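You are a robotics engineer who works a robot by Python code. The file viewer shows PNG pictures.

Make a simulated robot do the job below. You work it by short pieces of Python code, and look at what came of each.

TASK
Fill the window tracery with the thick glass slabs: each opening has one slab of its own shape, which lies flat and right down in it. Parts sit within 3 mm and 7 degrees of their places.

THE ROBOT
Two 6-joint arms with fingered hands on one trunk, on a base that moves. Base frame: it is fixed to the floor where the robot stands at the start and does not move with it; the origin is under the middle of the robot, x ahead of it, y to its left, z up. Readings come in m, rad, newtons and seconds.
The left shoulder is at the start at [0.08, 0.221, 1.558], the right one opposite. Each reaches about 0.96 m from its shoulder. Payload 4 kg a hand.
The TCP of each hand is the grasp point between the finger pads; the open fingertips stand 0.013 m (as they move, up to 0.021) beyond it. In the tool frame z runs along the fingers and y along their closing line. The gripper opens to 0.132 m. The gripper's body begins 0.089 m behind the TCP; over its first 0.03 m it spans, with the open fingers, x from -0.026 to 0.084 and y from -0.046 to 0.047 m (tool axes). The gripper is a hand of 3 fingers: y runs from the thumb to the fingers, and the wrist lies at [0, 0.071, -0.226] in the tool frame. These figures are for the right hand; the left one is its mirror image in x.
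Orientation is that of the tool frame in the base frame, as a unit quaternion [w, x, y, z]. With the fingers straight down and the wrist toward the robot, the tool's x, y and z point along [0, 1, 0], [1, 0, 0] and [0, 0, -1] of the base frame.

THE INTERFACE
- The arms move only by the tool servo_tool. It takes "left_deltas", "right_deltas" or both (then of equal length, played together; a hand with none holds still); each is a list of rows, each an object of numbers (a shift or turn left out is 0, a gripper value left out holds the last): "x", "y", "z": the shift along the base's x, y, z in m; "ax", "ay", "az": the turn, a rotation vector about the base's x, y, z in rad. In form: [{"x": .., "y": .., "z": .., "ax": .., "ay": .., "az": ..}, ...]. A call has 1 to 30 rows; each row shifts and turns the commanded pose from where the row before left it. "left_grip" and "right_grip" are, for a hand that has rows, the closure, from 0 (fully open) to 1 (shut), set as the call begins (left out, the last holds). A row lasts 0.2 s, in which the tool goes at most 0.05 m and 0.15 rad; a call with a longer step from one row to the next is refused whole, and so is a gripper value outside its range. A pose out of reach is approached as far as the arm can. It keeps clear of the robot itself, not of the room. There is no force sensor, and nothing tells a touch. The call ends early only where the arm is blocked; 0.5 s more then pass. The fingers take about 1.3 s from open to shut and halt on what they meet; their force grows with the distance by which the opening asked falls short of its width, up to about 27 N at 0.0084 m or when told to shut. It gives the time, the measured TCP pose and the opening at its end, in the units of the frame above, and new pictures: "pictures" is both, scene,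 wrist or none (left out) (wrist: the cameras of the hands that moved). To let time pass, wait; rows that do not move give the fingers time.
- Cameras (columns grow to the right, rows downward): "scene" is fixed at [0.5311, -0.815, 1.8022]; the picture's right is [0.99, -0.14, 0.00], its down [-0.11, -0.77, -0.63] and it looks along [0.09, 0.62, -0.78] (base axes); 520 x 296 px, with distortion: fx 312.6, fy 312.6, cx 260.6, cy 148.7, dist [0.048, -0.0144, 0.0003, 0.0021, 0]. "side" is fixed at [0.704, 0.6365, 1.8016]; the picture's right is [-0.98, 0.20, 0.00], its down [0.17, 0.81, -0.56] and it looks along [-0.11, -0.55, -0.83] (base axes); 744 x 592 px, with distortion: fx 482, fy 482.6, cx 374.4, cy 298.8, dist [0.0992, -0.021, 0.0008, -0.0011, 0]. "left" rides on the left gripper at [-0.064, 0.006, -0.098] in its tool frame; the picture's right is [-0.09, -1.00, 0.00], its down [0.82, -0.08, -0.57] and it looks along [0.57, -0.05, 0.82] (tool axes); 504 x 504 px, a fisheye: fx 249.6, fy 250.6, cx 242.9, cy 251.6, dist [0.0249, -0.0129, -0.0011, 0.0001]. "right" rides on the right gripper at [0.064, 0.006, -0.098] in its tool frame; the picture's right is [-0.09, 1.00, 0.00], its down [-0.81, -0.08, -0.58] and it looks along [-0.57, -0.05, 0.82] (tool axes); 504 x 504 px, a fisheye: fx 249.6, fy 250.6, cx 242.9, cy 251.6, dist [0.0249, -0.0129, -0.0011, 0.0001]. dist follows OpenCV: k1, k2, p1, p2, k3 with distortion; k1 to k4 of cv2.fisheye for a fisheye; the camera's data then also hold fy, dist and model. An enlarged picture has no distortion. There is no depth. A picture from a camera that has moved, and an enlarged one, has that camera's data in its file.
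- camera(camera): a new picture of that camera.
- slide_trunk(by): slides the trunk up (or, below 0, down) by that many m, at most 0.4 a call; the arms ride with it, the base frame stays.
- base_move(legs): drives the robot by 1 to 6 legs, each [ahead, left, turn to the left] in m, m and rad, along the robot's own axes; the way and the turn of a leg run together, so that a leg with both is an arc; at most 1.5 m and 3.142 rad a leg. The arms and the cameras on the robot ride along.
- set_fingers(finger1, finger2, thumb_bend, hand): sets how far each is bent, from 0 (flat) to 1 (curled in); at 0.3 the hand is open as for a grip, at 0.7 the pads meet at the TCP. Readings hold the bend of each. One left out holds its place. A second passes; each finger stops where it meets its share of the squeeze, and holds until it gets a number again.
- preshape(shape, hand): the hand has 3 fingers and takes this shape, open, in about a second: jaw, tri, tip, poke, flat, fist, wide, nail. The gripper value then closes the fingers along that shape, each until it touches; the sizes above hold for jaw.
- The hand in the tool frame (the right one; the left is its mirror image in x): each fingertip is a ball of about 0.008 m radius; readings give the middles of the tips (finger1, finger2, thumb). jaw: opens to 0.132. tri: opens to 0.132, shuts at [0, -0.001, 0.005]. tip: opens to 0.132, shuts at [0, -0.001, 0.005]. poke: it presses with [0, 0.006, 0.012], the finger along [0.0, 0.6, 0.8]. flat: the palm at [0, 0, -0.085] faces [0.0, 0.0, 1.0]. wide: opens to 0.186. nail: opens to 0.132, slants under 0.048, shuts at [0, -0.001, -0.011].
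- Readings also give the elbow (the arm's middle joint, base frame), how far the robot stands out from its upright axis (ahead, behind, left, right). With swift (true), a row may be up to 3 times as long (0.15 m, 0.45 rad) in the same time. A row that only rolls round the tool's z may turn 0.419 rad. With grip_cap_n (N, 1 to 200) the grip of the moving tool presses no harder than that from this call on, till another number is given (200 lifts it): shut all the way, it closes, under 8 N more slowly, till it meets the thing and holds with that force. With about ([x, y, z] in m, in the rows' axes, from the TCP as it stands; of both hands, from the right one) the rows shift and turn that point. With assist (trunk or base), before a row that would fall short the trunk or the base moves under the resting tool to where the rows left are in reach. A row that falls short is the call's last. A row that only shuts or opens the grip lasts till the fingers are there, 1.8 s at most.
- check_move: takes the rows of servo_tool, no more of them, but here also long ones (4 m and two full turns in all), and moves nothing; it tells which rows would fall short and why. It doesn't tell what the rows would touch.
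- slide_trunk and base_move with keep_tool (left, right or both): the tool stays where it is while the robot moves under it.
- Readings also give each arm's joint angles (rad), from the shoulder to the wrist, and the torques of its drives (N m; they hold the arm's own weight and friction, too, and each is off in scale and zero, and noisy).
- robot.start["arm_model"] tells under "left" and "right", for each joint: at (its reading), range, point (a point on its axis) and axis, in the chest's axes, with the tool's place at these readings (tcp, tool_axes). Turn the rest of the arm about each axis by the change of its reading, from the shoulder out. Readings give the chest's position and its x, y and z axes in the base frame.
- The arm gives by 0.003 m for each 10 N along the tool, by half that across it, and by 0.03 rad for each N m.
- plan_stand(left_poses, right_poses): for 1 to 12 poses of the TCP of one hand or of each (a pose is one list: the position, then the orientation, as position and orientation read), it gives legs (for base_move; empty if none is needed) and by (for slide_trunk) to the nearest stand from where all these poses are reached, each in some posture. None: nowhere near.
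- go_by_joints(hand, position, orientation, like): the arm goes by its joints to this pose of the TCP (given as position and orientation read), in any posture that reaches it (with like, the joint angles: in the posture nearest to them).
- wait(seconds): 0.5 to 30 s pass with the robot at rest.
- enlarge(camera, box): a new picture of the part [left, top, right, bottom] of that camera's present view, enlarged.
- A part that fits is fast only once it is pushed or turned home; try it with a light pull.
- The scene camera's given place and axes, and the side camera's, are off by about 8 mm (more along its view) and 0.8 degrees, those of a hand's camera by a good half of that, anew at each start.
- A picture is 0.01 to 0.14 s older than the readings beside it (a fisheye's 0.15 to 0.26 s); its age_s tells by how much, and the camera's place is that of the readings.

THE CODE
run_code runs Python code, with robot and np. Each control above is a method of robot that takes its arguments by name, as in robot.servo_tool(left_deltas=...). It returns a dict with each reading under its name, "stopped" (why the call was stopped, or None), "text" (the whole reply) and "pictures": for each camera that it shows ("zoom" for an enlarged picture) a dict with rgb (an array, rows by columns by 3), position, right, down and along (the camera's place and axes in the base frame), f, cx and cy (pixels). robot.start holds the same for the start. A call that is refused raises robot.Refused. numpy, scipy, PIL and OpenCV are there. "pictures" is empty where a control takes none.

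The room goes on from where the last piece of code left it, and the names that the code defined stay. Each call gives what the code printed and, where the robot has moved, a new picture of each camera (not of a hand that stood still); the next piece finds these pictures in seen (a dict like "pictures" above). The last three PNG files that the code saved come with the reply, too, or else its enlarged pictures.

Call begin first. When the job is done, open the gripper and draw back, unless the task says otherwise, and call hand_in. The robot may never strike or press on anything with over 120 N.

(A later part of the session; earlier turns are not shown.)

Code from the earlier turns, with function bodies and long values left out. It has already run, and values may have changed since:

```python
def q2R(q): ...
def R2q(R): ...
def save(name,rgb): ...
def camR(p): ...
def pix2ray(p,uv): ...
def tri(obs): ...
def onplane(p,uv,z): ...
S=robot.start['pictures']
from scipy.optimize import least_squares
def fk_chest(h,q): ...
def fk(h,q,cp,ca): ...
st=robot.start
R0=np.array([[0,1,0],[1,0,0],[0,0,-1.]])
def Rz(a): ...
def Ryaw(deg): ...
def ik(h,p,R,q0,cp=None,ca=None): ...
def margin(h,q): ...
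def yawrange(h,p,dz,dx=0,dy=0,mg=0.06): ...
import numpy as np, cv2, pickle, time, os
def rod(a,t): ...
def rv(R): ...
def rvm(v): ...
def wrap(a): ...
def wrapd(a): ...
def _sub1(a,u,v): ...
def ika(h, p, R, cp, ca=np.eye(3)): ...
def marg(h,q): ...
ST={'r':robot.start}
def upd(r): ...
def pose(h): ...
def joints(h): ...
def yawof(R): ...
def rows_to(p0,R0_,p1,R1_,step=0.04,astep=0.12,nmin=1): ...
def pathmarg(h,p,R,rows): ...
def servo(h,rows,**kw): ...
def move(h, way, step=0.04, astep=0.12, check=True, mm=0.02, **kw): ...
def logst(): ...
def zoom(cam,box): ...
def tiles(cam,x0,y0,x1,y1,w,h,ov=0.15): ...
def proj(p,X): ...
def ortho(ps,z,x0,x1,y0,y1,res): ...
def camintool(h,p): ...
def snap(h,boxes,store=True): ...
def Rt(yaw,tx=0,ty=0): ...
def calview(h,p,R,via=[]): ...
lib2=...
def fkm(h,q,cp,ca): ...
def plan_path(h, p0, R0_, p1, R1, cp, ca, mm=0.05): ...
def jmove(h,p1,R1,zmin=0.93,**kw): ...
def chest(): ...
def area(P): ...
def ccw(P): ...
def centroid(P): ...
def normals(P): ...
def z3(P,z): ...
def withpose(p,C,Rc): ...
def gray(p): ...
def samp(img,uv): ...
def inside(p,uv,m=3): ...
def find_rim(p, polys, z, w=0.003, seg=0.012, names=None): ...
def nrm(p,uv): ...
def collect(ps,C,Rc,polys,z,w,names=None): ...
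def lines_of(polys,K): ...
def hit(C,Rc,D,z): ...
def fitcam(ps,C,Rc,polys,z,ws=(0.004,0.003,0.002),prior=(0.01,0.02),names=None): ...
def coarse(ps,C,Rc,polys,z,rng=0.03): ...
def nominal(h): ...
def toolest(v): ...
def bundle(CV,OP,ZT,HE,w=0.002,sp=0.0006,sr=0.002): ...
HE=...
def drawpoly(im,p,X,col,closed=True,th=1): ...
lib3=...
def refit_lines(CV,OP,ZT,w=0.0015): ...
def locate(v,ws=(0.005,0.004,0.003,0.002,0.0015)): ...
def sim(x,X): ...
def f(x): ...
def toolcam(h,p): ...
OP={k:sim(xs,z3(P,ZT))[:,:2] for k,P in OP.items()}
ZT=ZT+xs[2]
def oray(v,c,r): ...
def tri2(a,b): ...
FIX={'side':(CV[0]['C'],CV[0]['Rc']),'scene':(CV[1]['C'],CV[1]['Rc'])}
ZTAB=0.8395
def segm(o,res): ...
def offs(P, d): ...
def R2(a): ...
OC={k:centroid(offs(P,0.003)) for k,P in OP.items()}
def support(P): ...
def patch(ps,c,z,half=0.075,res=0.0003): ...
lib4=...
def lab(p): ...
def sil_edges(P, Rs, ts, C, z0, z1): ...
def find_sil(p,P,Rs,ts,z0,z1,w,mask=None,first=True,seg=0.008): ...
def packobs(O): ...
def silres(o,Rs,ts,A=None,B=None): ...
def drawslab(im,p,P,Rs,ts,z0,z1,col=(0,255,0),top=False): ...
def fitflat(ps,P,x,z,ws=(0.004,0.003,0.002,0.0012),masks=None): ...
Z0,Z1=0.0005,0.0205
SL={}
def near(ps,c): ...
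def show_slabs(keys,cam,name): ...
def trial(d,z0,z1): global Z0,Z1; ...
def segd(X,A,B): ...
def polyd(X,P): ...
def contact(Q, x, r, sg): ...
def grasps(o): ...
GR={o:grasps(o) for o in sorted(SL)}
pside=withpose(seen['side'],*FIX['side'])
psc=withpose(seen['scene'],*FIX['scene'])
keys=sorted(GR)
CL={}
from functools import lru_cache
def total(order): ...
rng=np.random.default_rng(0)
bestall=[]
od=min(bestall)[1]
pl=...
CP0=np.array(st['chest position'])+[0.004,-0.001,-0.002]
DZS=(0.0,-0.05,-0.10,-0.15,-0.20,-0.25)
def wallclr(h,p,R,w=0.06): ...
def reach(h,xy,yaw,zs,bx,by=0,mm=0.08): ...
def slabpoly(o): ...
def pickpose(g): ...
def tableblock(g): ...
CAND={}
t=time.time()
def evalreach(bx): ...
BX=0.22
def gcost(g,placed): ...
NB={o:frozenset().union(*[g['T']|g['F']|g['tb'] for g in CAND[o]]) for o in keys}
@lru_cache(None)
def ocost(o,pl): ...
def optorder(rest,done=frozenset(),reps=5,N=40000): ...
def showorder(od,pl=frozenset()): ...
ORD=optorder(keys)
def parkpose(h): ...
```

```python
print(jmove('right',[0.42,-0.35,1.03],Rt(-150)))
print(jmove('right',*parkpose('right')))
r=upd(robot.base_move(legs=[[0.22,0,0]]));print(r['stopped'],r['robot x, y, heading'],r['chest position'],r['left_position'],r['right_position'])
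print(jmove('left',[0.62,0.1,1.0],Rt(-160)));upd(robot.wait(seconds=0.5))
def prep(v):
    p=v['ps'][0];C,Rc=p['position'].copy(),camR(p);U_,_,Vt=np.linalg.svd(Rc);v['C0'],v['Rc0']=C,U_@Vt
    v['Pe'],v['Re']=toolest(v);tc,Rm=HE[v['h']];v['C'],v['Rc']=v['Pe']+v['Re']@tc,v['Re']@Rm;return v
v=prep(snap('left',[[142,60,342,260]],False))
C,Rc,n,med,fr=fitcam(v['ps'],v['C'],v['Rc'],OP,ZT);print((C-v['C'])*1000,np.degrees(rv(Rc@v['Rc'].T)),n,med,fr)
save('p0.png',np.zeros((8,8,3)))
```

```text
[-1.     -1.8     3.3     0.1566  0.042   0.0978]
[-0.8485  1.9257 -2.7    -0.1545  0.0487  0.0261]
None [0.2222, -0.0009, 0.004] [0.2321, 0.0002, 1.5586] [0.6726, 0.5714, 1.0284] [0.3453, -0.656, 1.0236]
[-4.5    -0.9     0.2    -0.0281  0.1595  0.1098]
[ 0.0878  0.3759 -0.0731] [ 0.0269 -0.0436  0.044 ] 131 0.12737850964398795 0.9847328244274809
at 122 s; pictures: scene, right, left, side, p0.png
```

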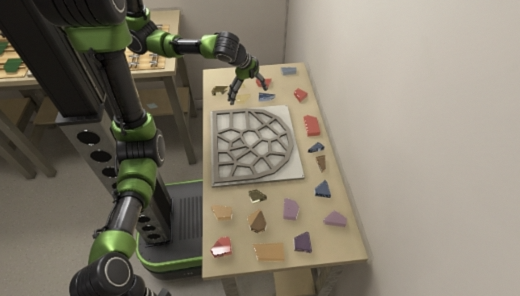

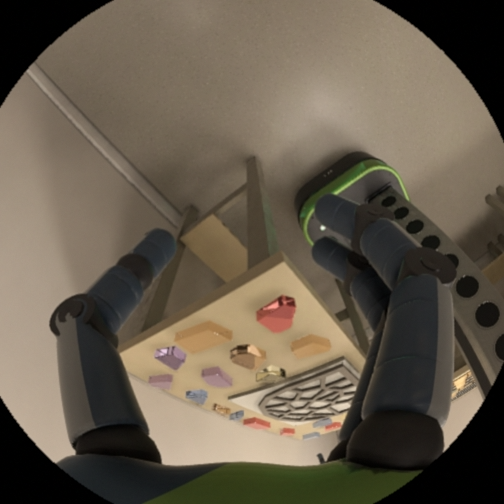

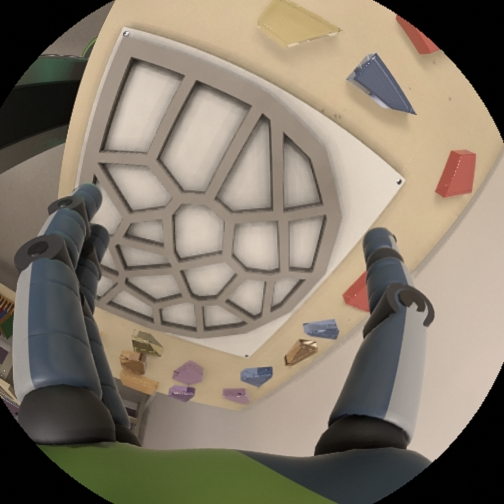

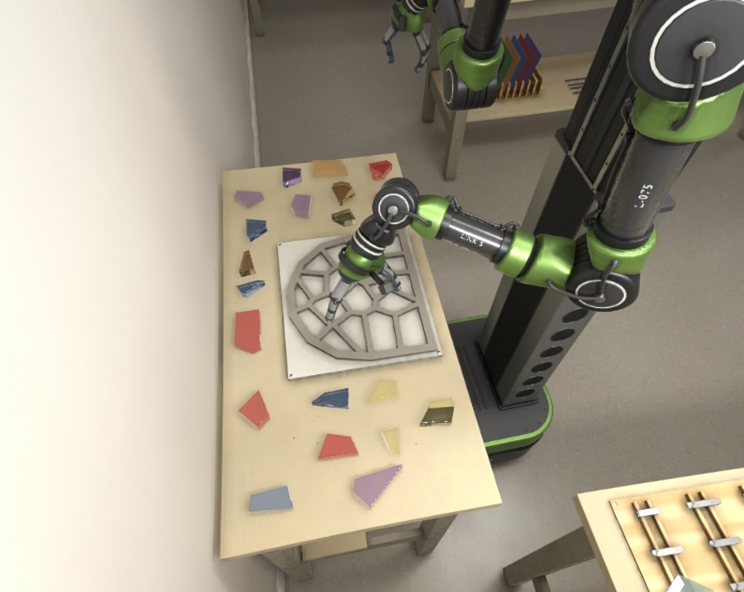

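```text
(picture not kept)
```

```python
lib5=r'''
HS=0.0215;ZFL=0.8525
def fmask(p,h,Pt,Rt_,tips):
    m=np.zeros(p['rgb'].shape[:2],np.uint8);a=np.linspace(0,6.283,24)[:,None]
    for tp,sg in zip(tips,(1,1,-1)):
        y0=abs(tp[1]);k=np.clip((0.085-y0)/0.045,0.3,1.1)
        ch=[(0,0,0.0105),(0.008*k,0.008,0.0115),(0.016*k,0.016,0.0135),(0.024*k,0.026,0.016),(0.028*k,0.04,0.016),(0.028*k,0.055,0.016)]
        prev=None
        for dy,dz,r in ch:
            c=Pt+Rt_@(np.array(tp)+[0,sg*dy,-dz]);d=c-p['position'];L=np.linalg.norm(d);d/=L;u=np.cross(d,p['right']);u/=np.linalg.norm(u);w=np.cross(d,u)
            X=c+r*(np.cos(a)*u+np.sin(a)*w)
            if ((X-p['position'])@p['along']).min()<0.01: continue
            uv=proj(p,X);pts=uv if prev is None else np.vstack([prev,uv]);prev=uv
            cv2.fillConvexPoly(m,cv2.convexHull(np.clip(pts,-2e4,2e4).astype(np.int32)),1)
    return m
def fisheye_of(h):
    p=dict(S[h]);return withpose(p,*HE[h])
def boxfor(h,Xt,m=14,lo=90):
    uv=proj(fisheye_of(h),Xt);a=uv.min(0)-m;b=uv.max(0)+m;c=(a+b)/2;s=max(lo,(b-a).max())/2
    c=np.clip(c,s,503-s);return [c[0]-s,c[1]-s,c[0]+s,c[1]+s]
def prism(P,Rs,ts): return np.vstack([z3(P,0),z3(P,HS)])@Rs.T+ts
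def fit6(views,P,Rs,ts,sig,ws=(0.004,0.0025,0.0015,0.001),sr=0.35):
    # views: (picture, mask) with the camera pose in the frame of (Rs,ts); turns are about the slab's middle
    x=np.zeros(6);cz=np.array([0,0,0.015]);c0=ts+Rs@cz
    def T(x): R=rvm(x[3:])@Rs;return R,c0+x[:3]-R@cz
    for w in ws:
        O=sum([find_sil(p,P,*T(x),Z0,Z1,w,m,seg=0.005) for p,m in views],[])
        if len(O)<6: return (*T(x),dict(n=len(O),med=9,inl=0,x=x,sd=np.ones(6)))
        o=packobs(O)
        def f(x):
            e=silres(o,*T(x));return np.r_[e/sr,x/sig]
        def rho(z):
            r=np.vstack([z,np.ones_like(z),np.zeros_like(z)]);n=len(O);t=1+z[:n];r[0,:n]=np.log(t);r[1,:n]=1/t;r[2,:n]=-1/t**2;return r
        x=least_squares(f,x,loss='soft_l1',x_scale=[.001]*3+[.03]*3).x
        s=least_squares(f,x,loss=rho,x_scale=[.001]*3+[.03]*3);x=s.x
    e=silres(o,*T(x));sd=np.sqrt(np.diag(np.linalg.pinv(s.jac.T@s.jac)))
    return (*T(x),dict(n=len(O),med=np.median(np.abs(e)),inl=np.mean(np.abs(e)<0.4),x=x,sd=sd,O=O,e=e))
def fs(i): return 'n%d med%.2f inl%.2f d=%s mm %s deg sd %s'%(i['n'],i['med'],i['inl'],(i['x'][:3]*1000).round(1),np.degrees(i['x'][3:]).round(1),(i['sd'][:3]*1000).round(2))
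DBG=[]
def dbg(p,draw,txt='',mask=None):
    im=p['rgb'].copy();draw(im)
    if mask is not None:
        cs,_=cv2.findContours(mask,cv2.RETR_LIST,cv2.CHAIN_APPROX_SIMPLE);cv2.drawContours(im,cs,-1,(255,0,255),1)
    cv2.putText(im,txt,(4,20),0,0.6,(0,0,255),2);H,W=im.shape[:2];s=min(H,W)
    DBG.append(cv2.resize(im[(H-s)//2:(H-s)//2+s,(W-s)//2:(W-s)//2+s],(400,400),interpolation=cv2.INTER_AREA))
NF=[0]
def flush():
    ims=DBG[-8:] or [np.zeros((8,8,3),np.uint8)];DBG.clear()
    if len(ims)>4: ims+= [ims[0]*0]*(8-len(ims));im=np.vstack([np.hstack(ims[:4]),np.hstack(ims[4:])])
    else: im=np.hstack(ims)
    NF[0]+=1;save('d%03d.png'%NF[0],im)
def settle(): return upd(robot.wait(seconds=0.5))
def look_slab(h,o,Rts,tts,sig,txt='',ws=(0.004,0.0025,0.0015,0.001)):
    # slab pose in the tool frame from the hand camera
    P=SL[o]['P'];v=prep(snap(h,[boxfor(h,prism(P,Rts,tts))],False));p=toolcam(h,v['ps'][0]);m=fmask(p,h,np.zeros(3),np.eye(3),ST['r'][h+'_fingertips'])
    R,t,i=fit6([(p,m)],P,Rts,tts,np.array(sig),ws)
    def d(im):
        drawslab(im,p,P,R,t,Z0,Z1)
        for a,e in zip(i.get('O',[]),i.get('e',[])):
            if abs(e)>0.4: cv2.circle(im,tuple(a['uv'].round().astype(int)),3,(255,0,0),-1)
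    dbg(p,d,o+' '+txt,m);return R,t,i,v
def shift(h,d,w=(0,0,0),step=0.01,**kw):
    d=np.array(d,float);w=np.array(w,float);n=int(max(1,np.ceil(np.linalg.norm(d)/step),np.ceil(np.linalg.norm(w)/0.06)))
    return servo(h,[dict(zip(('x','y','z','ax','ay','az'),map(float,np.r_[d,w]/n))) for _ in range(n)],**kw)
def setw(h,W,n=2,**kw): return servo(h,[{}]*n,**{h+'_grip':float(np.clip(1-W/0.132,0,1))},**kw)
def slabworld(o): x=SL[o]['x'];return Rz(x[2]),np.r_[x[:2],SL[o].get('z',ZTAB)]
def hover(h,g,delta=0.0065,zh=0.895):
    o=g['o'];xy,yw=pickpose(g);R=Ryaw(yw);W=max(g['w'],g['wmax'])+0.014
    p,_=pose(h)
    if np.linalg.norm(p[:2]-xy)>0.02 or p[2]>0.935: jmove(h,np.r_[xy,0.93],R,**{h+'_grip':float(1-W/0.132)})
    move(h,[(np.r_[xy,zh],R)],step=0.02,**{h+'_grip':float(1-W/0.132)});settle()
    Pt,Rt_=pose(h);Rs,ts=slabworld(o)
    Rts,tts,i,v=look_slab(h,o,Rt_.T@Rs,Rt_.T@(ts-Pt),[.003,.003,.0007,.002,.002,.06],'hover')
    Rw,tw=v['Re']@Rts,v['Pe']+v['Re']@tts
    print('hover',fs(i),'| world err',((tw-ts)*1000).round(1),round(np.degrees(rv(Rw@Rs.T))[2],1))
    if i['inl']<0.6 or i['n']<20: raise RuntimeError('poor fit at hover')
    th=np.arctan2(Rw[1,0],Rw[0,0]);tg=np.r_[tw[:2]+R2(th)@g['c'],0.5*(tw[2]+ts[2])+HS-delta+0.005];Rg=Ryaw(g['ph']+np.degrees(th))
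    H=dict(h=h,g=g,o=o,d=tg-v['Pe'],w=rv(Rg@v['Re'].T),Rts=Rg.T@Rz(th),tts=Rg.T@(np.r_[tw[:2],tg[2]-(HS-delta+0.005)]-tg),delta=delta)
    return H
'''
open('lib5.py','w').write(lib5);exec(lib5)
rest=optorder([k for k in keys if k!='I'],frozenset('I'),reps=3);showorder('I'+rest)
g=min(CAND['I'],key=lambda g:gcost(g,frozenset()));print(g['re'])
H=hover('left',g);print(H['d'],H['w']);flush()
```

```text
[(484, 'FRGHTSBCDAEQPJOKLMN'), (486, 'RFJTABCEDSGQPKHOLMN'), (488, 'FTRSJBDAOMCGEHNKPQL')]
I 10 fr 7 an [-7. -7.  6.] w 40 vm 8 T R F   ph 171 pick 82 direct ['left'] ['left', 'right']
F 12 fr 8 an [  5.   5. -10.] w 39 vm 10 T  F T  ph 78 pick -104 direct ['left'] ['left']
R 18 fr 12 an [  7.   7. -16.] w 26 vm 7 T J F S  ph 285 pick 175 direct ['right'] ['right']
G 0 fr 0 an [-1. -1. -1.] w 54 vm 9 T  F H  ph 87 pick -51 direct [] ['left']
H 23 fr 16 an [-14. -14.  17.] w 43 vm 8 T  F S  ph 15 pick 30 direct ['left'] ['left']
T 10 fr 7 an [ 5.  5. -9.] w 44 vm 10 T E F S  ph 126 pick 77 direct ['right'] ['right']
S 23 fr 14 an [ -2.  -2. -15.] w 62 vm 4 T Q F H BLOCK ph 207 pick 94 direct [] ['left']
B 21 fr 5 an [ 37. -27.  -1.] w 23 vm 6 T  F CO  ph 177 pick 97 direct ['right'] ['left', 'right']
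C 23 fr 3 an [ 38. -43.   6.] w 65 vm 5 T O F D  ph 291 pick 160 direct [] ['right']
D 5 fr 3 an [-2. -2.  3.] w 50 vm 7 T P F   ph 306 pick -4 direct [] ['right']
A 7 fr 5 an [-2. -2.  8.] w 33 vm 18 T  F O  ph 210 pick -90 direct ['left'] ['left']
E 22 fr 10 an [-12. -12.  10.] w 61 vm 4 T P F   ph 270 pick -118 direct ['right'] ['right']
Q 13 fr 9 an [-8. -8. 10.] w 66 vm 8 T L F P  ph 300 pick 111 direct ['right'] ['right']
P 15 fr 2 an [ 24. -21.  -3.] w 66 vm 5 T O F TE BLOCK ph 240 pick 27 direct ['left', 'right'] ['left', 'right']
J 13 fr 8 an [-4. -4. 11.] w 49 vm 7 T K F R BLOCK ph 297 pick 149 direct ['right'] ['right']
O 12 fr 1 an [ 17. -17.   2.] w 68 vm 5 T M F CB BLOCK ph 303 pick 77 direct ['right'] ['right']
K 3 fr 2 an [-1. -1.  2.] w 49 vm 31 T L F   ph 177 pick 83 direct ['right'] ['left', 'right']
L 2 fr 1 an [ 2.  2. -0.] w 53 vm 22 T M F K BLOCK ph 177 pick -3 direct [] ['left', 'right']
M 18 fr 1 an [ 36. -38.   3.] w 47 vm 7 T N F LQ BLOCK ph 213 pick -49 direct ['left'] ['left']
N 13 fr 9 an [  6.   6. -12.] w 30 vm 16 T  F M BLOCK ph 216 pick 78 direct ['left'] ['left']
{('left', 0.22): ((0.0,), (0.0, -0.05, -0.1, -0.15, -0.2)), ('right', 0.22): None}
hover n0 med9.00 inl0.00 d=[0. 0. 0.] mm [0. 0. 0.] deg sd [1000. 1000. 1000.] | world err [ 0.1 -0.2 -0.2] 0.0
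Traceback (most recent call last):
  File "code34", line 85, in <module>
    H=hover('left',g);print(H['d'],H['w']);flush()
RuntimeError: poor fit at hover
at 132 s; pictures: scene, left, side, 211_zoom.png
```

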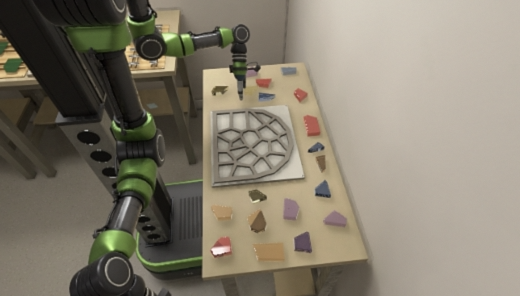

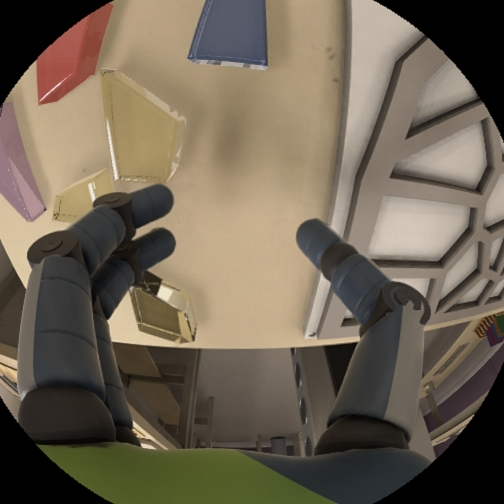

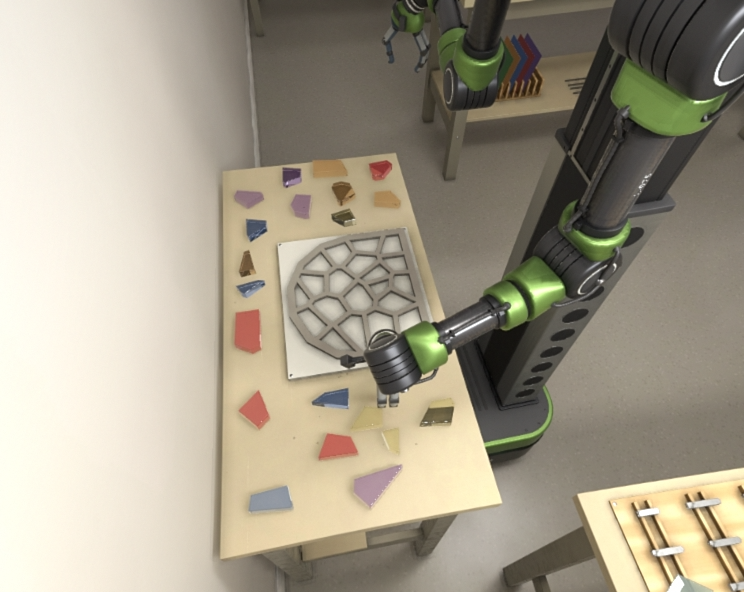

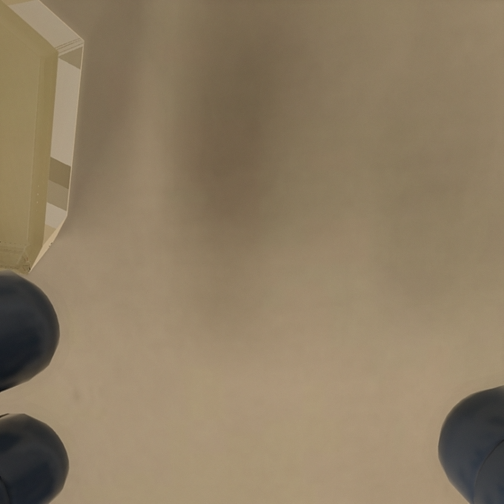

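```python
print(ST['r']['text'])
xy,yw=pickpose(g)
out,ms=plan_path('left',v['P'],v['R'],np.r_[xy,0.93],Ryaw(yw),*chest())
for (p,R),m in list(zip(out,ms))[::2]:
    q=ika('left',p,R,*chest());print(p.round(3),int(np.degrees(np.arccos(-R[2,2]))),round(m,2),q.round(2),round(min((p+R@np.array(a))[2] for a in ([0.012,0.04,0.005],[-0.012,0.04,0.005],[0,-0.04,0.005]))-0.008,3))
flush()
```

```text
time_s: 132.4
left_position: [0.5978, 0.2393, 0.8951]
left_orientation: [0.002, 0.068, 0.998, -0.003]
left_width: 0.0573
left_shape: jaw
left_bend: [0.53, 0.53, 0.53]
left_fingertips: [[-0.0115, 0.0367, 0.0051], [0.012, 0.0369, 0.005], [0.0002, -0.0379, 0.0044]]
left_joint angles: [0.284, -0.159, 0.0, 1.66, 0.649, -1.782, 1.194]
left_joint torques: [1.52, 4.67, 0.17, 8.73, 0.28, -0.14, 0.2]
left_elbow: [0.282, 0.2163, 1.182]
right_position: [0.3426, -0.6565, 1.0247]
right_orientation: [-0.001, -0.462, 0.887, -0.001]
right_width: 0.0658
right_shape: jaw
right_bend: [0.5, 0.5, 0.5]
right_fingertips: [[0.0119, 0.0412, 0.005], [-0.0116, 0.0417, 0.0043], [-0.0009, -0.0414, 0.0043]]
right_joint angles: [1.621, 0.051, 0.0, 1.817, 0.579, -1.464, 2.187]
right_joint torques: [-2.53, 11.62, 1.66, 7.66, 0.36, 0.05, 0.17]
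right_elbow: [0.3002, -0.2777, 1.1833]
trunk travel left (down, up): [-0.811, 0.029]
robot x, y, heading: [0.2222, -0.0009, 0.004]
stands out: [0.466, 0.29, 0.369, 0.732]
chest position: [0.2248, -0.0022, 1.5596]
chest axes: [[1.0, 0.0029, -0.0009], [-0.0029, 1.0, 0.0007], [0.0009, -0.0007, 1.0]]
[0.614 0.103 0.999] 4 0.5 [-0.48 -0.26  0.    2.06 -0.49 -1.36 -2.19] 0.985
[0.613 0.11  0.995] 13 0.49 [-0.38 -0.29  0.    2.07 -0.4  -1.36 -2.05] 0.977
[0.613 0.118 0.991] 20 0.49 [-0.28 -0.31  0.    2.08 -0.31 -1.37 -1.91] 0.969
[0.612 0.126 0.987] 27 0.49 [-0.19 -0.34  0.    2.08 -0.24 -1.38 -1.75] 0.961
[0.611 0.134 0.983] 34 0.49 [-0.11 -0.36  0.    2.07 -0.17 -1.39 -1.59] 0.953
[0.61  0.141 0.98 ] 39 0.5 [-0.04 -0.39  0.    2.06 -0.11 -1.41 -1.42] 0.945
[0.609 0.149 0.976] 42 0.51 [ 0.01 -0.41  0.    2.06 -0.05 -1.43 -1.23] 0.938
[0.608 0.157 0.972] 45 0.52 [ 0.05 -0.43  0.    2.05  0.   -1.46 -1.04] 0.932
[0.607 0.165 0.968] 46 0.52 [ 0.08 -0.45  0.    2.04  0.06 -1.49 -0.83] 0.927
[0.607 0.172 0.964] 46 0.48 [ 0.09 -0.46  0.    2.04  0.11 -1.53 -0.61] 0.923
[0.606 0.18  0.96 ] 44 0.44 [ 0.1  -0.46  0.    2.03  0.17 -1.57 -0.38] 0.921
[0.605 0.188 0.956] 41 0.4 [ 0.1  -0.45  0.    2.03  0.23 -1.61 -0.14] 0.919
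[0.604 0.195 0.952] 37 0.35 [ 0.11 -0.43  0.    2.02  0.29 -1.65  0.09] 0.918
[0.603 0.203 0.948] 32 0.31 [ 0.12 -0.4   0.    2.    0.36 -1.7   0.32] 0.918
[0.602 0.211 0.944] 26 0.27 [ 0.14 -0.36  0.    1.97  0.42 -1.74  0.55] 0.918
[0.601 0.219 0.94 ] 19 0.22 [ 0.17 -0.31  0.    1.93  0.49 -1.78  0.77] 0.918
[0.601 0.226 0.936] 12 0.19 [ 0.21 -0.26  0.    1.88  0.56 -1.82  0.97] 0.918
[0.6   0.234 0.932] 4 0.16 [ 0.26 -0.2   0.    1.81  0.63 -1.85  1.17] 0.917
at 132 s; pictures: d001.png
```

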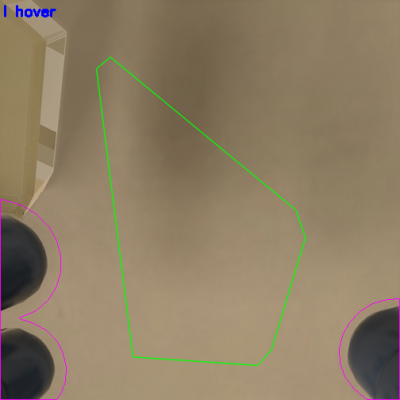

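```python
REP=[]
STDK=set(robot.start.keys())|{"left joints allow a turn about the tool's z of","right joints allow a turn about the tool's z of"}
def upd(r):
    if 'left_position' in r: ST['r']=r
    REP.append({k:v for k,v in r.items() if k!='pictures'})
    ex={k:v for k,v in r.items() if k not in STDK}
    extra=[l for l in r['text'].split('\n') if l.split(':')[0] not in STDK]
    if ex or extra: print('EXTRA',ex,extra)
    return r
print(move('left',[(np.r_[xy,0.93],Ryaw(yw))]))
p,R=pose('left');rows=[];pp,RR=p,R
back=out[::-1][1:]
for p1,R1 in back: rows+=rows_to(pp,RR,p1,R1,0.049,0.14);pp,RR=p1,R1
print(len(rows));print(robot.check_move(left_deltas=rows[:30])['text'])
z=zoom('side',[320,370,470,480])
```

```text
[-0.9793 -1.3969  0.6     0.3351 -0.1375 -0.0479]
35
every row is in reach
left fingertips at the last pose, as now bent (base frame): [[0.582, 0.096, 0.992], [0.602, 0.084, 0.999], [0.634, 0.148, 0.974]]
at 133 s; pictures: scene, left, side, 215_zoom.png
```

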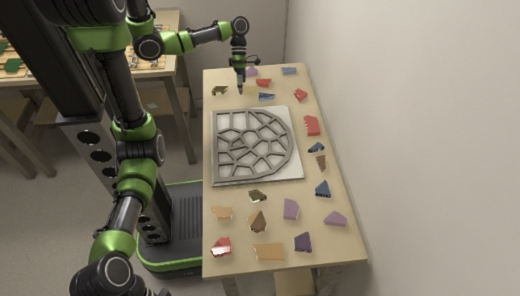

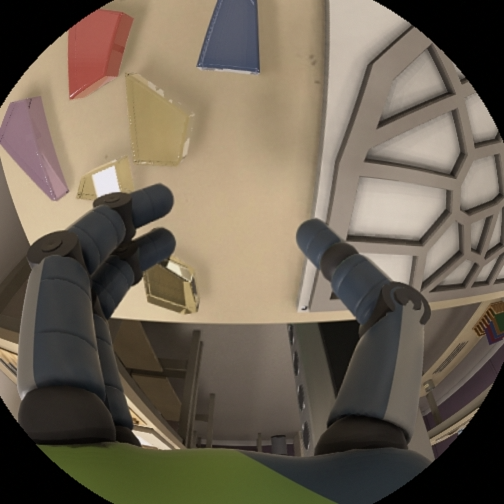

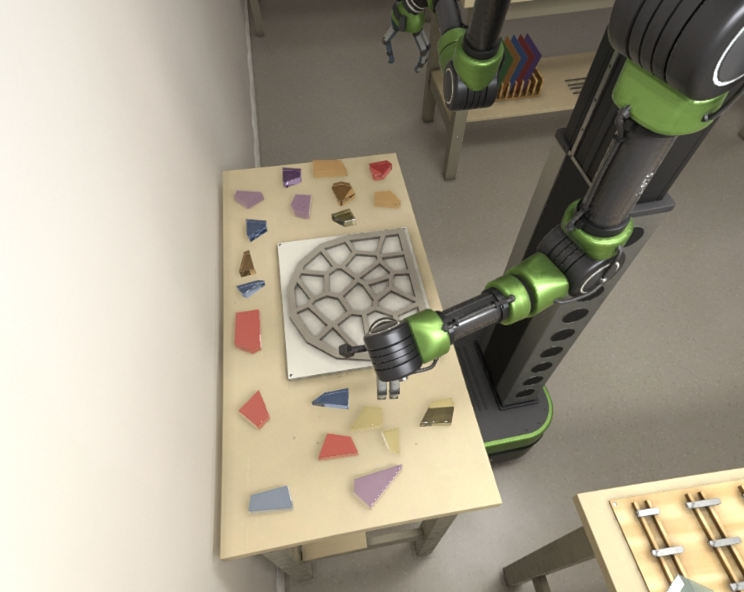

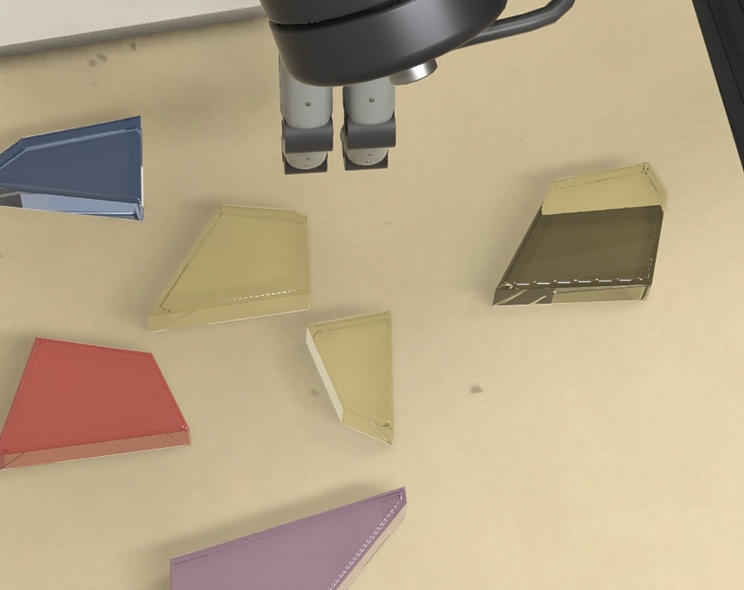

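```python
lib6=r'''
def fullcam(cam): return withpose(S[cam],*FIX[cam])
def fixzoom(cam,X,m=8,lo=None):
    p=fullcam(cam);uv=proj(p,X);H_,W_=p['rgb'].shape[:2];a=uv.min(0)-m;b=uv.max(0)+m;c=(a+b)/2
    w=max((b-a)[0],(b-a)[1]*W_/H_,lo or W_/6.);hh=w*H_/W_;c=np.clip(c,[w/2,hh/2],[W_-w/2-1,H_-hh/2-1])
    return withpose(zoom(cam,[c[0]-w/2,c[1]-hh/2,c[0]+w/2,c[1]+hh/2]),*FIX[cam])
def edgemap(p,s=1.5):
    L_=lab(p);g=np.sqrt((cv2.Sobel(L_,cv2.CV_32F,1,0)**2+cv2.Sobel(L_,cv2.CV_32F,0,1)**2).sum(2))/8
    return cv2.GaussianBlur(np.minimum(g,0.04),(0,0),s)
def search(ps,P,x,z,rxy=0.02,rth=30,st=0.001,dth=2):
    es=[edgemap(p,max(1.,0.0005*p['f']/np.linalg.norm(p['position']-np.r_[x[:2],z]))) for p in ps];best=(-1,None)
    gx=np.arange(-rxy,rxy+1e-9,st);G=np.stack(np.meshgrid(gx,gx),-1).reshape(-1,2)
    for th in x[2]+np.radians(np.arange(-rth,rth+0.1,dth)):
        sc=0
        for p,e in zip(ps,es):
            X=np.vstack([A+np.linspace(0.1,0.9,max(2,int(np.linalg.norm(B-A)/0.004)))[:,None]*(B-A) for A,B,_ in sil_edges(P,Rz(th),np.r_[x[:2],z],p['position'],Z0,Z1)])@Rz(th).T+np.r_[x[:2],z]
            sc=sc+samp(e,proj(p,X[None]+z3(G,0)[:,None])).mean(1)
        j=sc.argmax()
        if sc[j]>best[0]: best=(sc[j],np.r_[x[:2]+G[j],th])
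    return best[1]
def relocate(o,x=None,cams=('side',),rxy=0.02,rth=30,z=ZTAB):
    s=SL[o];x=np.array(s['x'] if x is None else x,float);X=prism(s['P'],Rz(x[2]),np.r_[x[:2],z]);X=np.vstack([X+[rxy,rxy,0],X-[rxy,rxy,0]])
    ps=[fixzoom(c,X) for c in cams]
    if rxy>0: x=search(ps,s['P'],x,z,rxy,rth)
    x,O,r=fitflat(ps,s['P'],x,z,ws=(0.003,0.002,0.0012));print('relocate',o,x[:2].round(4),round(np.degrees(x[2]),1),len(r),'inl',np.mean(np.abs(r)<0.4).round(2))
    for p in ps: dbg(p,lambda im:drawslab(im,p,s['P'],Rz(x[2]),np.r_[x[:2],z],Z0,Z1),o)
    return x
def survey(cam='side'):
    ps=[withpose(zoom(cam,b),*FIX[cam]) for b in ([215,350,475,530],[215,140,445,320],[220,220,450,400])];bad=[]
    for o,s in SL.items():
        z=s.get('z',ZTAB);q=[p for p in ps if inside(p,proj(p,prism(s['P'],*slabworld(o)))).all()][:1]
        O=sum([find_sil(p,s['P'],*slabworld(o),Z0,Z1,0.002,first=False) for p in q],[])
        fr=np.mean(np.abs(silres(packobs(O),*slabworld(o)))<0.9) if O else 0
        if fr<0.6 or len(O)<12: bad.append((o,round(float(fr),2),len(O)))
    print('not confirmed at their places:',bad)
'''
open('lib6.py','w').write(lib6);exec(lib6)
old=SL['I']['x'].copy()
SL['I']['x']=relocate('I',old+[0.035,0.057,0]);print(SL['I']['x']-old)
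survey();flush()
```

```text
relocate I [0.6422 0.2919] 268.3 27 inl 0.85
[ 0.0425  0.0513 -0.0516]
not confirmed at their places: []
at 133 s; pictures: d002.png
```

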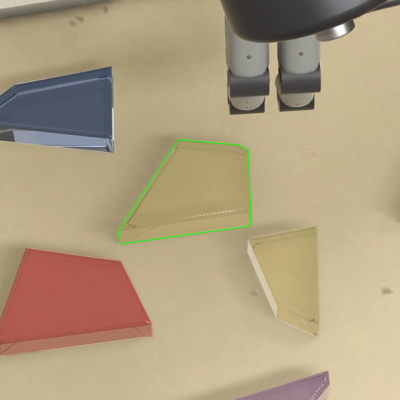

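```python
def tableclr(g,op=0.007):
    s=SL[g['o']];Rr=R2(s['x'][2]);tp=g['tips']@Rr.T+s['x'][:2];e=(Rr@g['ey'])*np.array([[1],[1],[-1]])
    W=max(g['w'],g['wmax'])/2+op;cy=g['c']@g['ey'];ty=g['tips']@g['ey']-cy
    tp=tp+e*((W+0.0085)-np.abs(ty))[:,None]
    X=np.vstack([tp,tp+e*0.006]);d={b:polyd(X,slabpoly(b)).min()-0.009 for b in SL if b!=g['o'] and 'z' not in SL[b] and np.linalg.norm(SL[b]['x'][:2]-s['x'][:2])<0.16}
    return min(d.values(),default=0.1)
print(tableclr(g),pickpose(g),reach('left',*pickpose(g),(0.858,0.92),BX))
if tableclr(g)>0.003:
    H=hover('left',g);print(H['d'],H['w'])
flush()
```

```text
0.005817007828679171 (array([0.6417, 0.2893]), np.float64(79.29612163611785)) (0.0,)
hover n41 med0.07 inl1.00 d=[-1.  -0.8 -1.4] mm [0. 0. 0.] deg sd [0.17 0.08 0.32] | world err [ 0.4 -0.4  1. ] 0.0
[-0.0001  0.0017 -0.0327] [0.0052 0.0019 0.0054]
at 136 s; pictures: scene, left, side, d003.png
```

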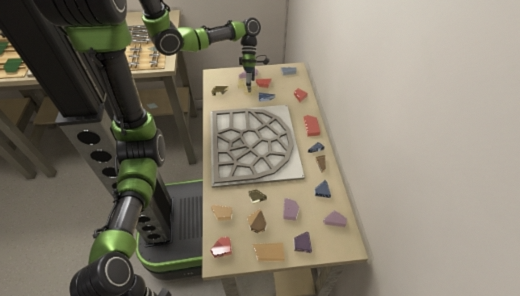

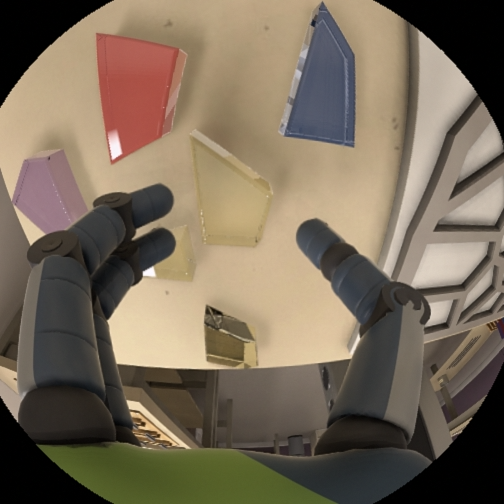

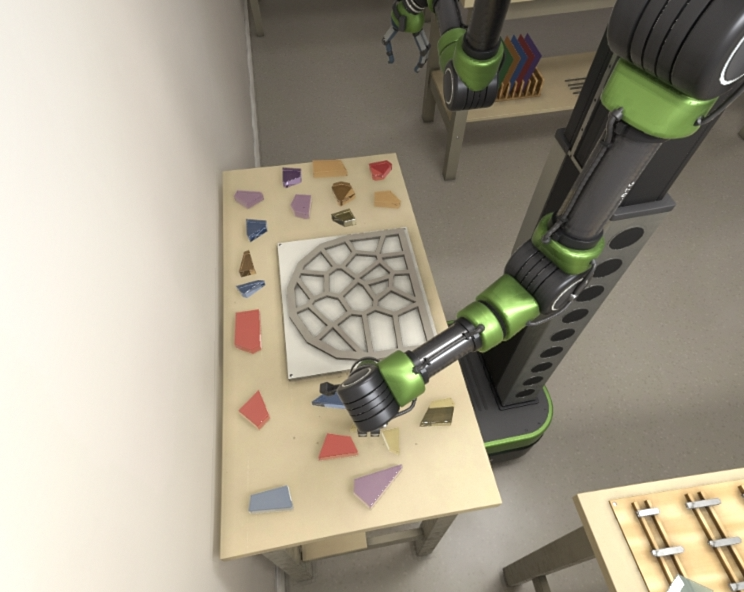

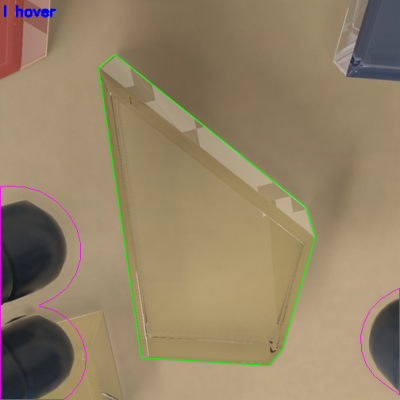

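```python
lib7=r'''
def tiltof(Rts): return np.degrees(rv(Rts@np.diag([1,-1,-1.]).T@Rz(-np.arctan2((Rts@np.diag([1,-1,-1.]))[1,0],(Rts@np.diag([1,-1,-1.]))[0,0]))))[:2]
def grab(H,cap=12):
    h,o=H['h'],H['o']
    shift(h,[H['d'][0],H['d'][1],H['d'][2]*0.3],H['w'],step=0.012);shift(h,[0,0,H['d'][2]*0.7],step=0.012);settle()
    R,t,i,v=look_slab(h,o,H['Rts'],H['tts'],[.002,.002,.001,.004,.004,.03],'down');print('down',fs(i));DBG.pop()
    if i['inl']>0.7 and (np.abs(i['x'][:2]).max()>0.0012 or abs(i['x'][2])>0.0012):
        shift(h,v['Re']@i['x'][:3]*0.8);settle()
        R,t,i,v=look_slab(h,o,H['Rts'],H['tts'],[.002,.002,.001,.004,.004,.03],'down');print('down',fs(i));DBG.pop()
    r=servo(h,[{}],**{h+'_grip':1.0,'grip_cap_n':cap});r=settle();print('closed w',r[h+'_width'],'plan',round(H['g']['w'],4),r[h+'_fingertips'])
    if r[h+'_width']<H['g']['w']-0.012: raise RuntimeError('grip too narrow')
    shift(h,[0,0,0.016],step=0.008);shift(h,[0,0,0.05],step=0.02);r=settle()
    R,t,i,v=look_slab(h,o,R,t,[.003,.003,.001,.03,.03,.1],'held');H['Rts'],H['tts']=R,t
    print('held',fs(i),'tilt',tiltof(R).round(2),'top at tool z',round((t+R@[0,0,HS])[2]*1000,1),'w',r[h+'_width'])
    if i['inl']<0.6 or i['n']<15: raise RuntimeError('poor fit in hand')
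    SL[o]['z']=9.
'''
open('lib7.py','w').write(lib7);exec(lib7)
try: grab(H)
finally: flush()
```

```text
down n39 med0.05 inl1.00 d=[ 0.2  1.2 -1. ] mm [ 0.   0.  -0.4] deg sd [0.16 0.09 0.25]
down n41 med0.06 inl1.00 d=[ 0.1 -0.4 -0.5] mm [ 0.   0.  -0.4] deg sd [0.16 0.09 0.25]
closed w 0.0369 plan 0.0409 [[-0.0122, 0.0273, 0.0052], [0.0119, 0.0237, 0.0047], [-0.0005, -0.0264, 0.0047]]
held n27 med0.09 inl0.93 d=[ 0.1 -0.1 -0.1] mm [0.  0.3 0.3] deg sd [0.23 0.16 0.46] tilt [0.04 0.36] top at tool z -2.1 w 0.0369
at 143 s; pictures: scene, left, side, d004.png
```

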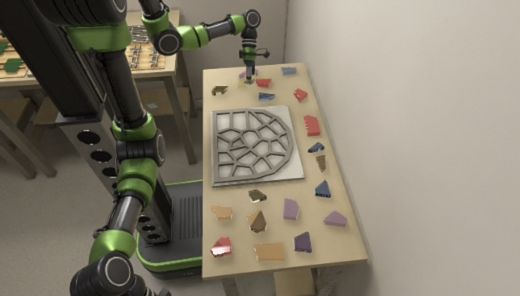

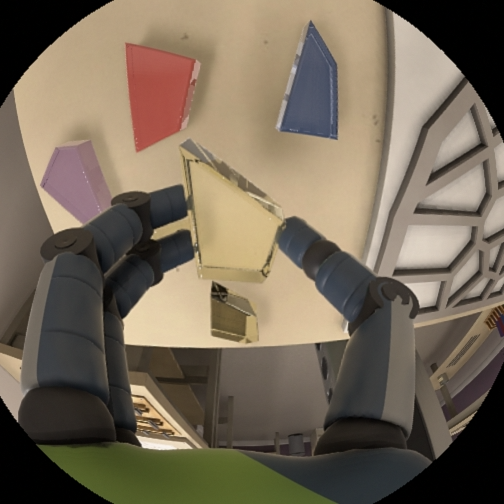

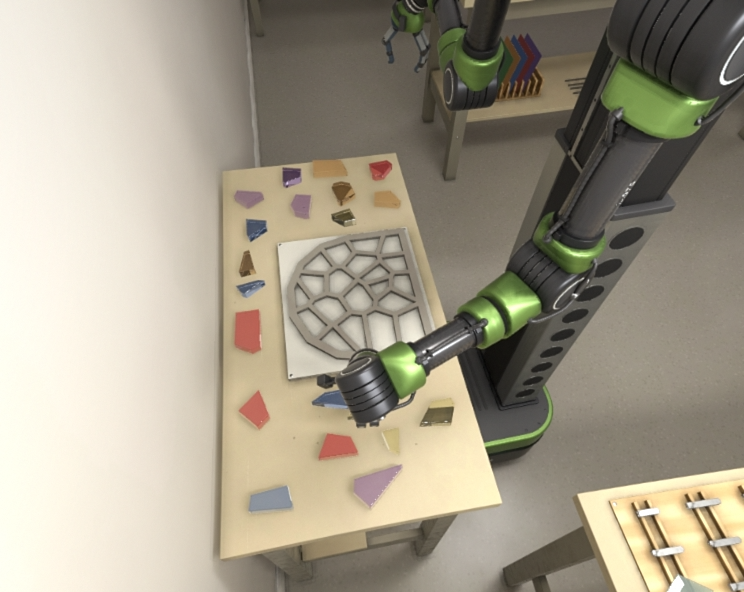

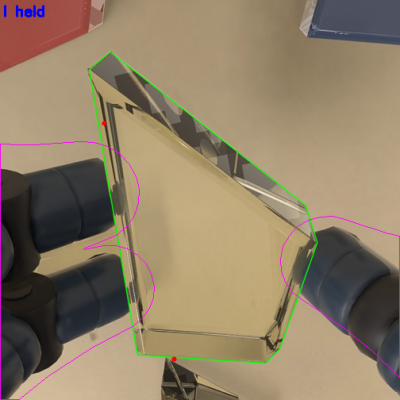

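```python
lib2=lib2.replace("p=p0+(p1-p0)*s\n","p=p0+(p1-p0)*s;p[2]+=0.09*np.sqrt(max(0,1-Rj[2,2]**2))*min(1,8*s,8*(1-s))\n")
open('lib2.py','w').write(lib2);exec(lib2)
lib3=lib3.replace("                if not inside(p,uv).all(): continue\n                d=uv[-1","                if not inside(p,uv).all(): continue\n                if 'mask' in p and samp(p['mask'],uv[:,off>-0.0006]).max()>0: continue\n                d=uv[-1")
open('lib3.py','w').write(lib3);exec(lib3)
lib8=r'''
def hullmask(m,p,X):
    if ((X-p['position'])@p['along']).min()>0.005: cv2.fillConvexPoly(m,cv2.convexHull(np.clip(proj(p,X),-2e4,2e4).astype(np.int32)),1)
def seated(): return frozenset(o for o in SL if SL[o].get('z')==ZFL)
def loc_tool(v,held=None,skip=None):
    # tool pose from the rims seen by the hand camera, with the readings as prior
    h=v['h'];tc,Rm=HE[h]
    for p0 in v['ps']:
        p=withpose(p0,v['C'],v['Rc']);m=fmask(p,h,v['Pe'],v['Re'],ST['r'][h+'_fingertips'])
        for o in seated(): hullmask(m,p,prism(SL[o]['P'],*slabworld(o)))
        if held: hullmask(m,p,prism(SL[held[0]]['P'],v['Re']@held[1],v['Pe']+v['Re']@held[2]))
        p0['mask']=m
    C,Rc,n,med,fr=fitcam(v['ps'],v['C'],v['Rc'],OP,ZT,ws=(0.0025,0.002,0.0015),prior=(0.0006,0.0006))
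    R=Rc@Rm.T;return C-R@tc,R,'rims n%d med%.2f inl%.2f d=%s'%(n,med,fr,((C-v['C'])*1000).round(1)),(n,fr)
def measure(H,txt='',sig=(.002,.002,.0005,.012,.012,.05),show=True):
    h,o=H['h'],H['o'];settle()
    R,t,i,v=look_slab(h,o,H['Rts'],H['tts'],sig,txt,ws=(0.002,0.0012,0.0008))
    if not show: DBG.pop()
    if i['n']>=10 and i['inl']>0.55: H['Rts'],H['tts']=R,t
    else: print('  (in-hand fit poor, kept the old one)')
    v['ps'].append(zoom(h,H.get('box',[112,40,372,300])))
    Pv,Rv,s,q=loc_tool(v,(o,H['Rts'],H['tts']))
    if q[0]<12 or q[1]<0.6: print('  (few rims, using readings)');Pv,Rv=v['Pe'],v['Re']
    Rw,tw=Rv@H['Rts'],Pv+Rv@H['tts'];H['v']=v;H['Rw'],H['tw']=Rw,tw
    print(txt,'err xy',((tw[:2]-OC[o])*1000).round(2),'above floor',round((tw[2]-ZFL)*1000,1),'rot',np.degrees(rv(Rw)).round(2),'| slab n%d inl%.2f d=%s'%(i['n'],i['inl'],(i['x'][:3]*1000).round(1)),'|',s)
    return Pv,Rv,Rw,tw
def correct(H,m,z,tilt=0.0,step=0.008):
    Pv,Rv,Rw,tw=m;w=-rv(Rw)*[tilt,tilt,1];Rn=rvm(w)@Rv;Pn=np.r_[OC[H['o']],z]-Rn@H['tts'];d=Pn-Pv
    shift(H['h'],d,w,step=step)
def toolfor(H,xy,th,z):
    # upright tool pose that puts the held slab at (xy,th,z)
    M=R0@H['Rts'];R=Rz(th-np.arctan2(M[1,0],M[0,0]))@R0;return np.r_[xy,z]-R@H['tts'],R
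def trunk_to(dz,keep=None):
    d=1.5586+dz-ST['r']['chest position'][2]
    if abs(d)>0.015: upd(robot.slide_trunk(by=float(d),**({'keep_tool':keep} if keep else {})))
def carry(H,xy,th,zb=0.905):
    h=H['h'];P,R=toolfor(H,xy,th,zb);jmove(h,P,R,zmin=0.92)
def align(H,z1=0.874,z2=0.8645):
    h,o=H['h'],H['o'];P,R=toolfor(H,OC[o],0,z1);move(h,[(P,R)],step=0.015)
    m=measure(H,'high',sig=(.003,.003,.001,.03,.03,.1),show=False);correct(H,m,z2,tilt=0.8)
    for k in range(4):
        m=measure(H,'rim',show=False)
        if np.linalg.norm(m[3][:2]-OC[o])<0.0004 and abs(rv(m[2])[2])<0.008: break
        correct(H,m,z2)
    return m
def showalign(H):
    v=H['v'];o=H['o'];Rv=H['Rw']@H['Rts'].T;Pv=H['tw']-Rv@H['tts'];p=withpose(v['ps'][1],Pv+Rv@HE[H['h']][0],Rv@HE[H['h']][1])
    def d(im):
        for P in OP.values(): drawpoly(im,p,z3(P,ZT),(255,255,0))
        drawslab(im,p,SL[o]['P'],H['Rw'],H['tw'],Z0,Z1)
    dbg(p,d,o+' aligned')
'''
open('lib8.py','w').write(lib8);exec(lib8)
try:
    carry(H,OC['I'],0);m=align(H);showalign(H)
    P=SL['I']['P']
    for cam in ('side','scene'):
        p=fixzoom(cam,prism(P,H['Rw'],H['tw']));dbg(p,lambda im:drawslab(im,p,P,H['Rw'],H['tw'],Z0,Z1),cam)
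finally: flush()
```

```text
high err xy [1.37 2.34] above floor 20.4 rot [-0.64 -0.13 -0.37] | slab n27 inl0.93 d=[-0.7 -0.2 -0.2] | rims n62 med0.17 inl0.94 d=[-0.3 -0.1  0. ]
rim err xy [-0.58 -0.6 ] above floor 12.1 rot [0.03 0.34 0.52] | slab n27 inl0.96 d=[0.1 0.1 0.1] | rims n59 med0.14 inl0.92 d=[-0.2 -0.2 -0.7]
rim err xy [0.33 0.54] above floor 11.5 rot [-0.01  0.47 -0.95] | slab n27 inl0.89 d=[-0.1 -0.2 -0.1] | rims n58 med0.12 inl0.90 d=[-0.   0.6 -1.2]
rim err xy [0.48 0.5 ] above floor 12.2 rot [ 0.05  0.27 -0.79] | slab n25 inl0.88 d=[-0.8 -0.4 -0.4] | rims n59 med0.13 inl0.93 d=[-0.3 -0.4 -1.3]
rim err xy [0.76 0.54] above floor 13.1 rot [-0.17 -0.06 -1.9 ] | slab n20 inl0.70 d=[-1.1 -0.5 -0.5] | rims n60 med0.14 inl0.93 d=[-0.5 -0.3  0.1]
at 160 s; pictures: scene, left, side, d005.png
```

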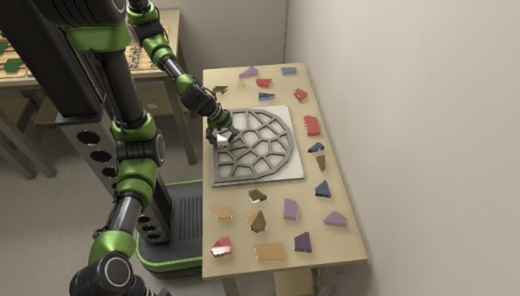

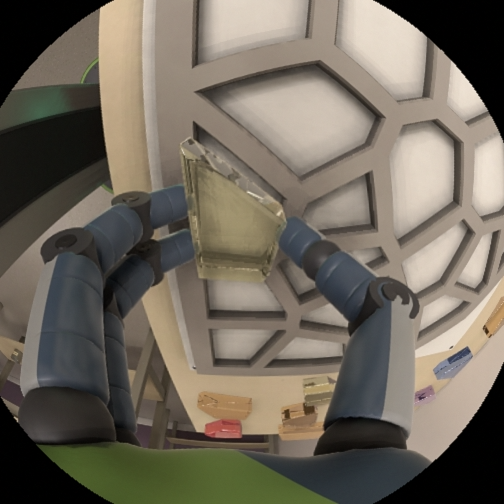

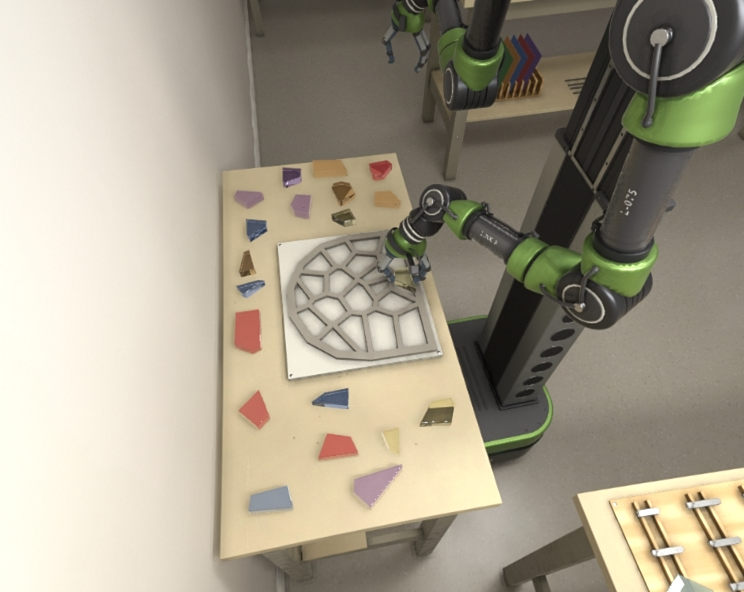

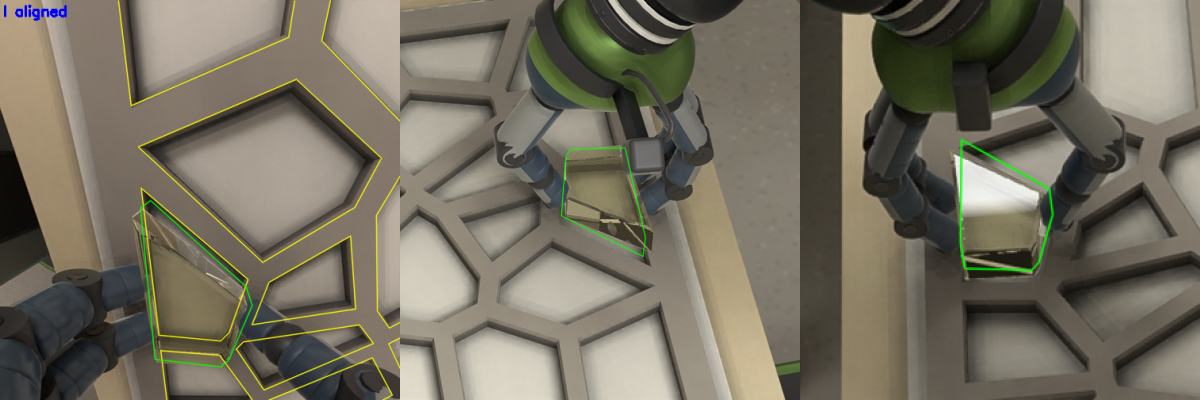

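```python
lib4=lib4.replace("""            j=c[0];jj=""","""            j=c[0] if first!='near' else c[np.argmin(np.abs(off[c])/wp*1.5-np.log(g[c]))];jj=""").replace("th=max(0.02,(0.3 if first else 0.999)*g.max())","th=max(0.02,(0.15 if first=='near' else 0.3 if first else 0.999)*g.max())")
open('lib4.py','w').write(lib4);exec(lib4)
lib5=lib5.replace("ws=(0.004,0.0025,0.0015,0.001),sr=0.35)","ws=(0.004,0.0025,0.0015,0.001),sr=0.35,first=True)").replace("Z0,Z1,w,m,seg=0.005)","Z0,Z1,w,m,first=first,seg=0.005)").replace("txt='',ws=(0.004,0.0025,0.0015,0.001)):","txt='',ws=(0.004,0.0025,0.0015,0.001),first=True):").replace("np.array(sig),ws)","np.array(sig),ws,first=first)")
lib5=lib5[:lib5.index('def hover')].replace('DBG=[]\n',"DBG=globals().get('DBG',[])\n").replace("NF=[0]","NF=globals().get('NF',[0])")+lib5[lib5.index('def hover'):]
open('lib5.py','w').write(lib5);exec(lib5)
g=H['g'];Rg=Ryaw(g['ph']);Rn=Rg.T;tn=Rg.T@np.r_[-g['c'],-(HS-0.0065+0.005)]+[0.0002,-0.0005,-0.0006]
print('nominal',tn,'drifted',H['tts'],np.degrees(rv(H['Rts']@Rn.T)))
R,t,i,v=look_slab('left','I',Rn,tn,[.001,.001,.0005,.01,.01,.02],'near',ws=(0.001,0.0008,0.0006),first='near');print(fs(i))
H['Rts'],H['tts']=R,t
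v['ps'].append(zoom('left',[112,40,372,300]));Pv,Rv,s,q=loc_tool(v,('I',R,t));Rw,tw=Rv@R,Pv+Rv@t;print(s,(tw-np.r_[OC['I'],ZFL])*1000,np.degrees(rv(Rw)))
for cam in ('side','scene'):
    p=fixzoom(cam,prism(P,Rw,tw));dbg(p,lambda im:drawslab(im,p,P,Rw,tw,Z0,Z1),cam)
flush();save('p1.png',v['ps'][0]['rgb'])
```

```text
nominal [0.0002 0.0021 0.0194] drifted [-0.0022  0.0007  0.0184] [0.75   0.812  3.1487]
n27 med0.09 inl0.96 d=[-0.1 -0.2  0.2] mm [ 0.  -0.1 -0.3] deg sd [0.18 0.14 0.3 ]
rims n62 med0.15 inl0.92 d=[ 0.3  0.1 -0.2] [-1.0752 -1.4761 11.242 ] [0.9002 0.5067 3.0978]
at 160 s; pictures: d006.png, p1.png
```

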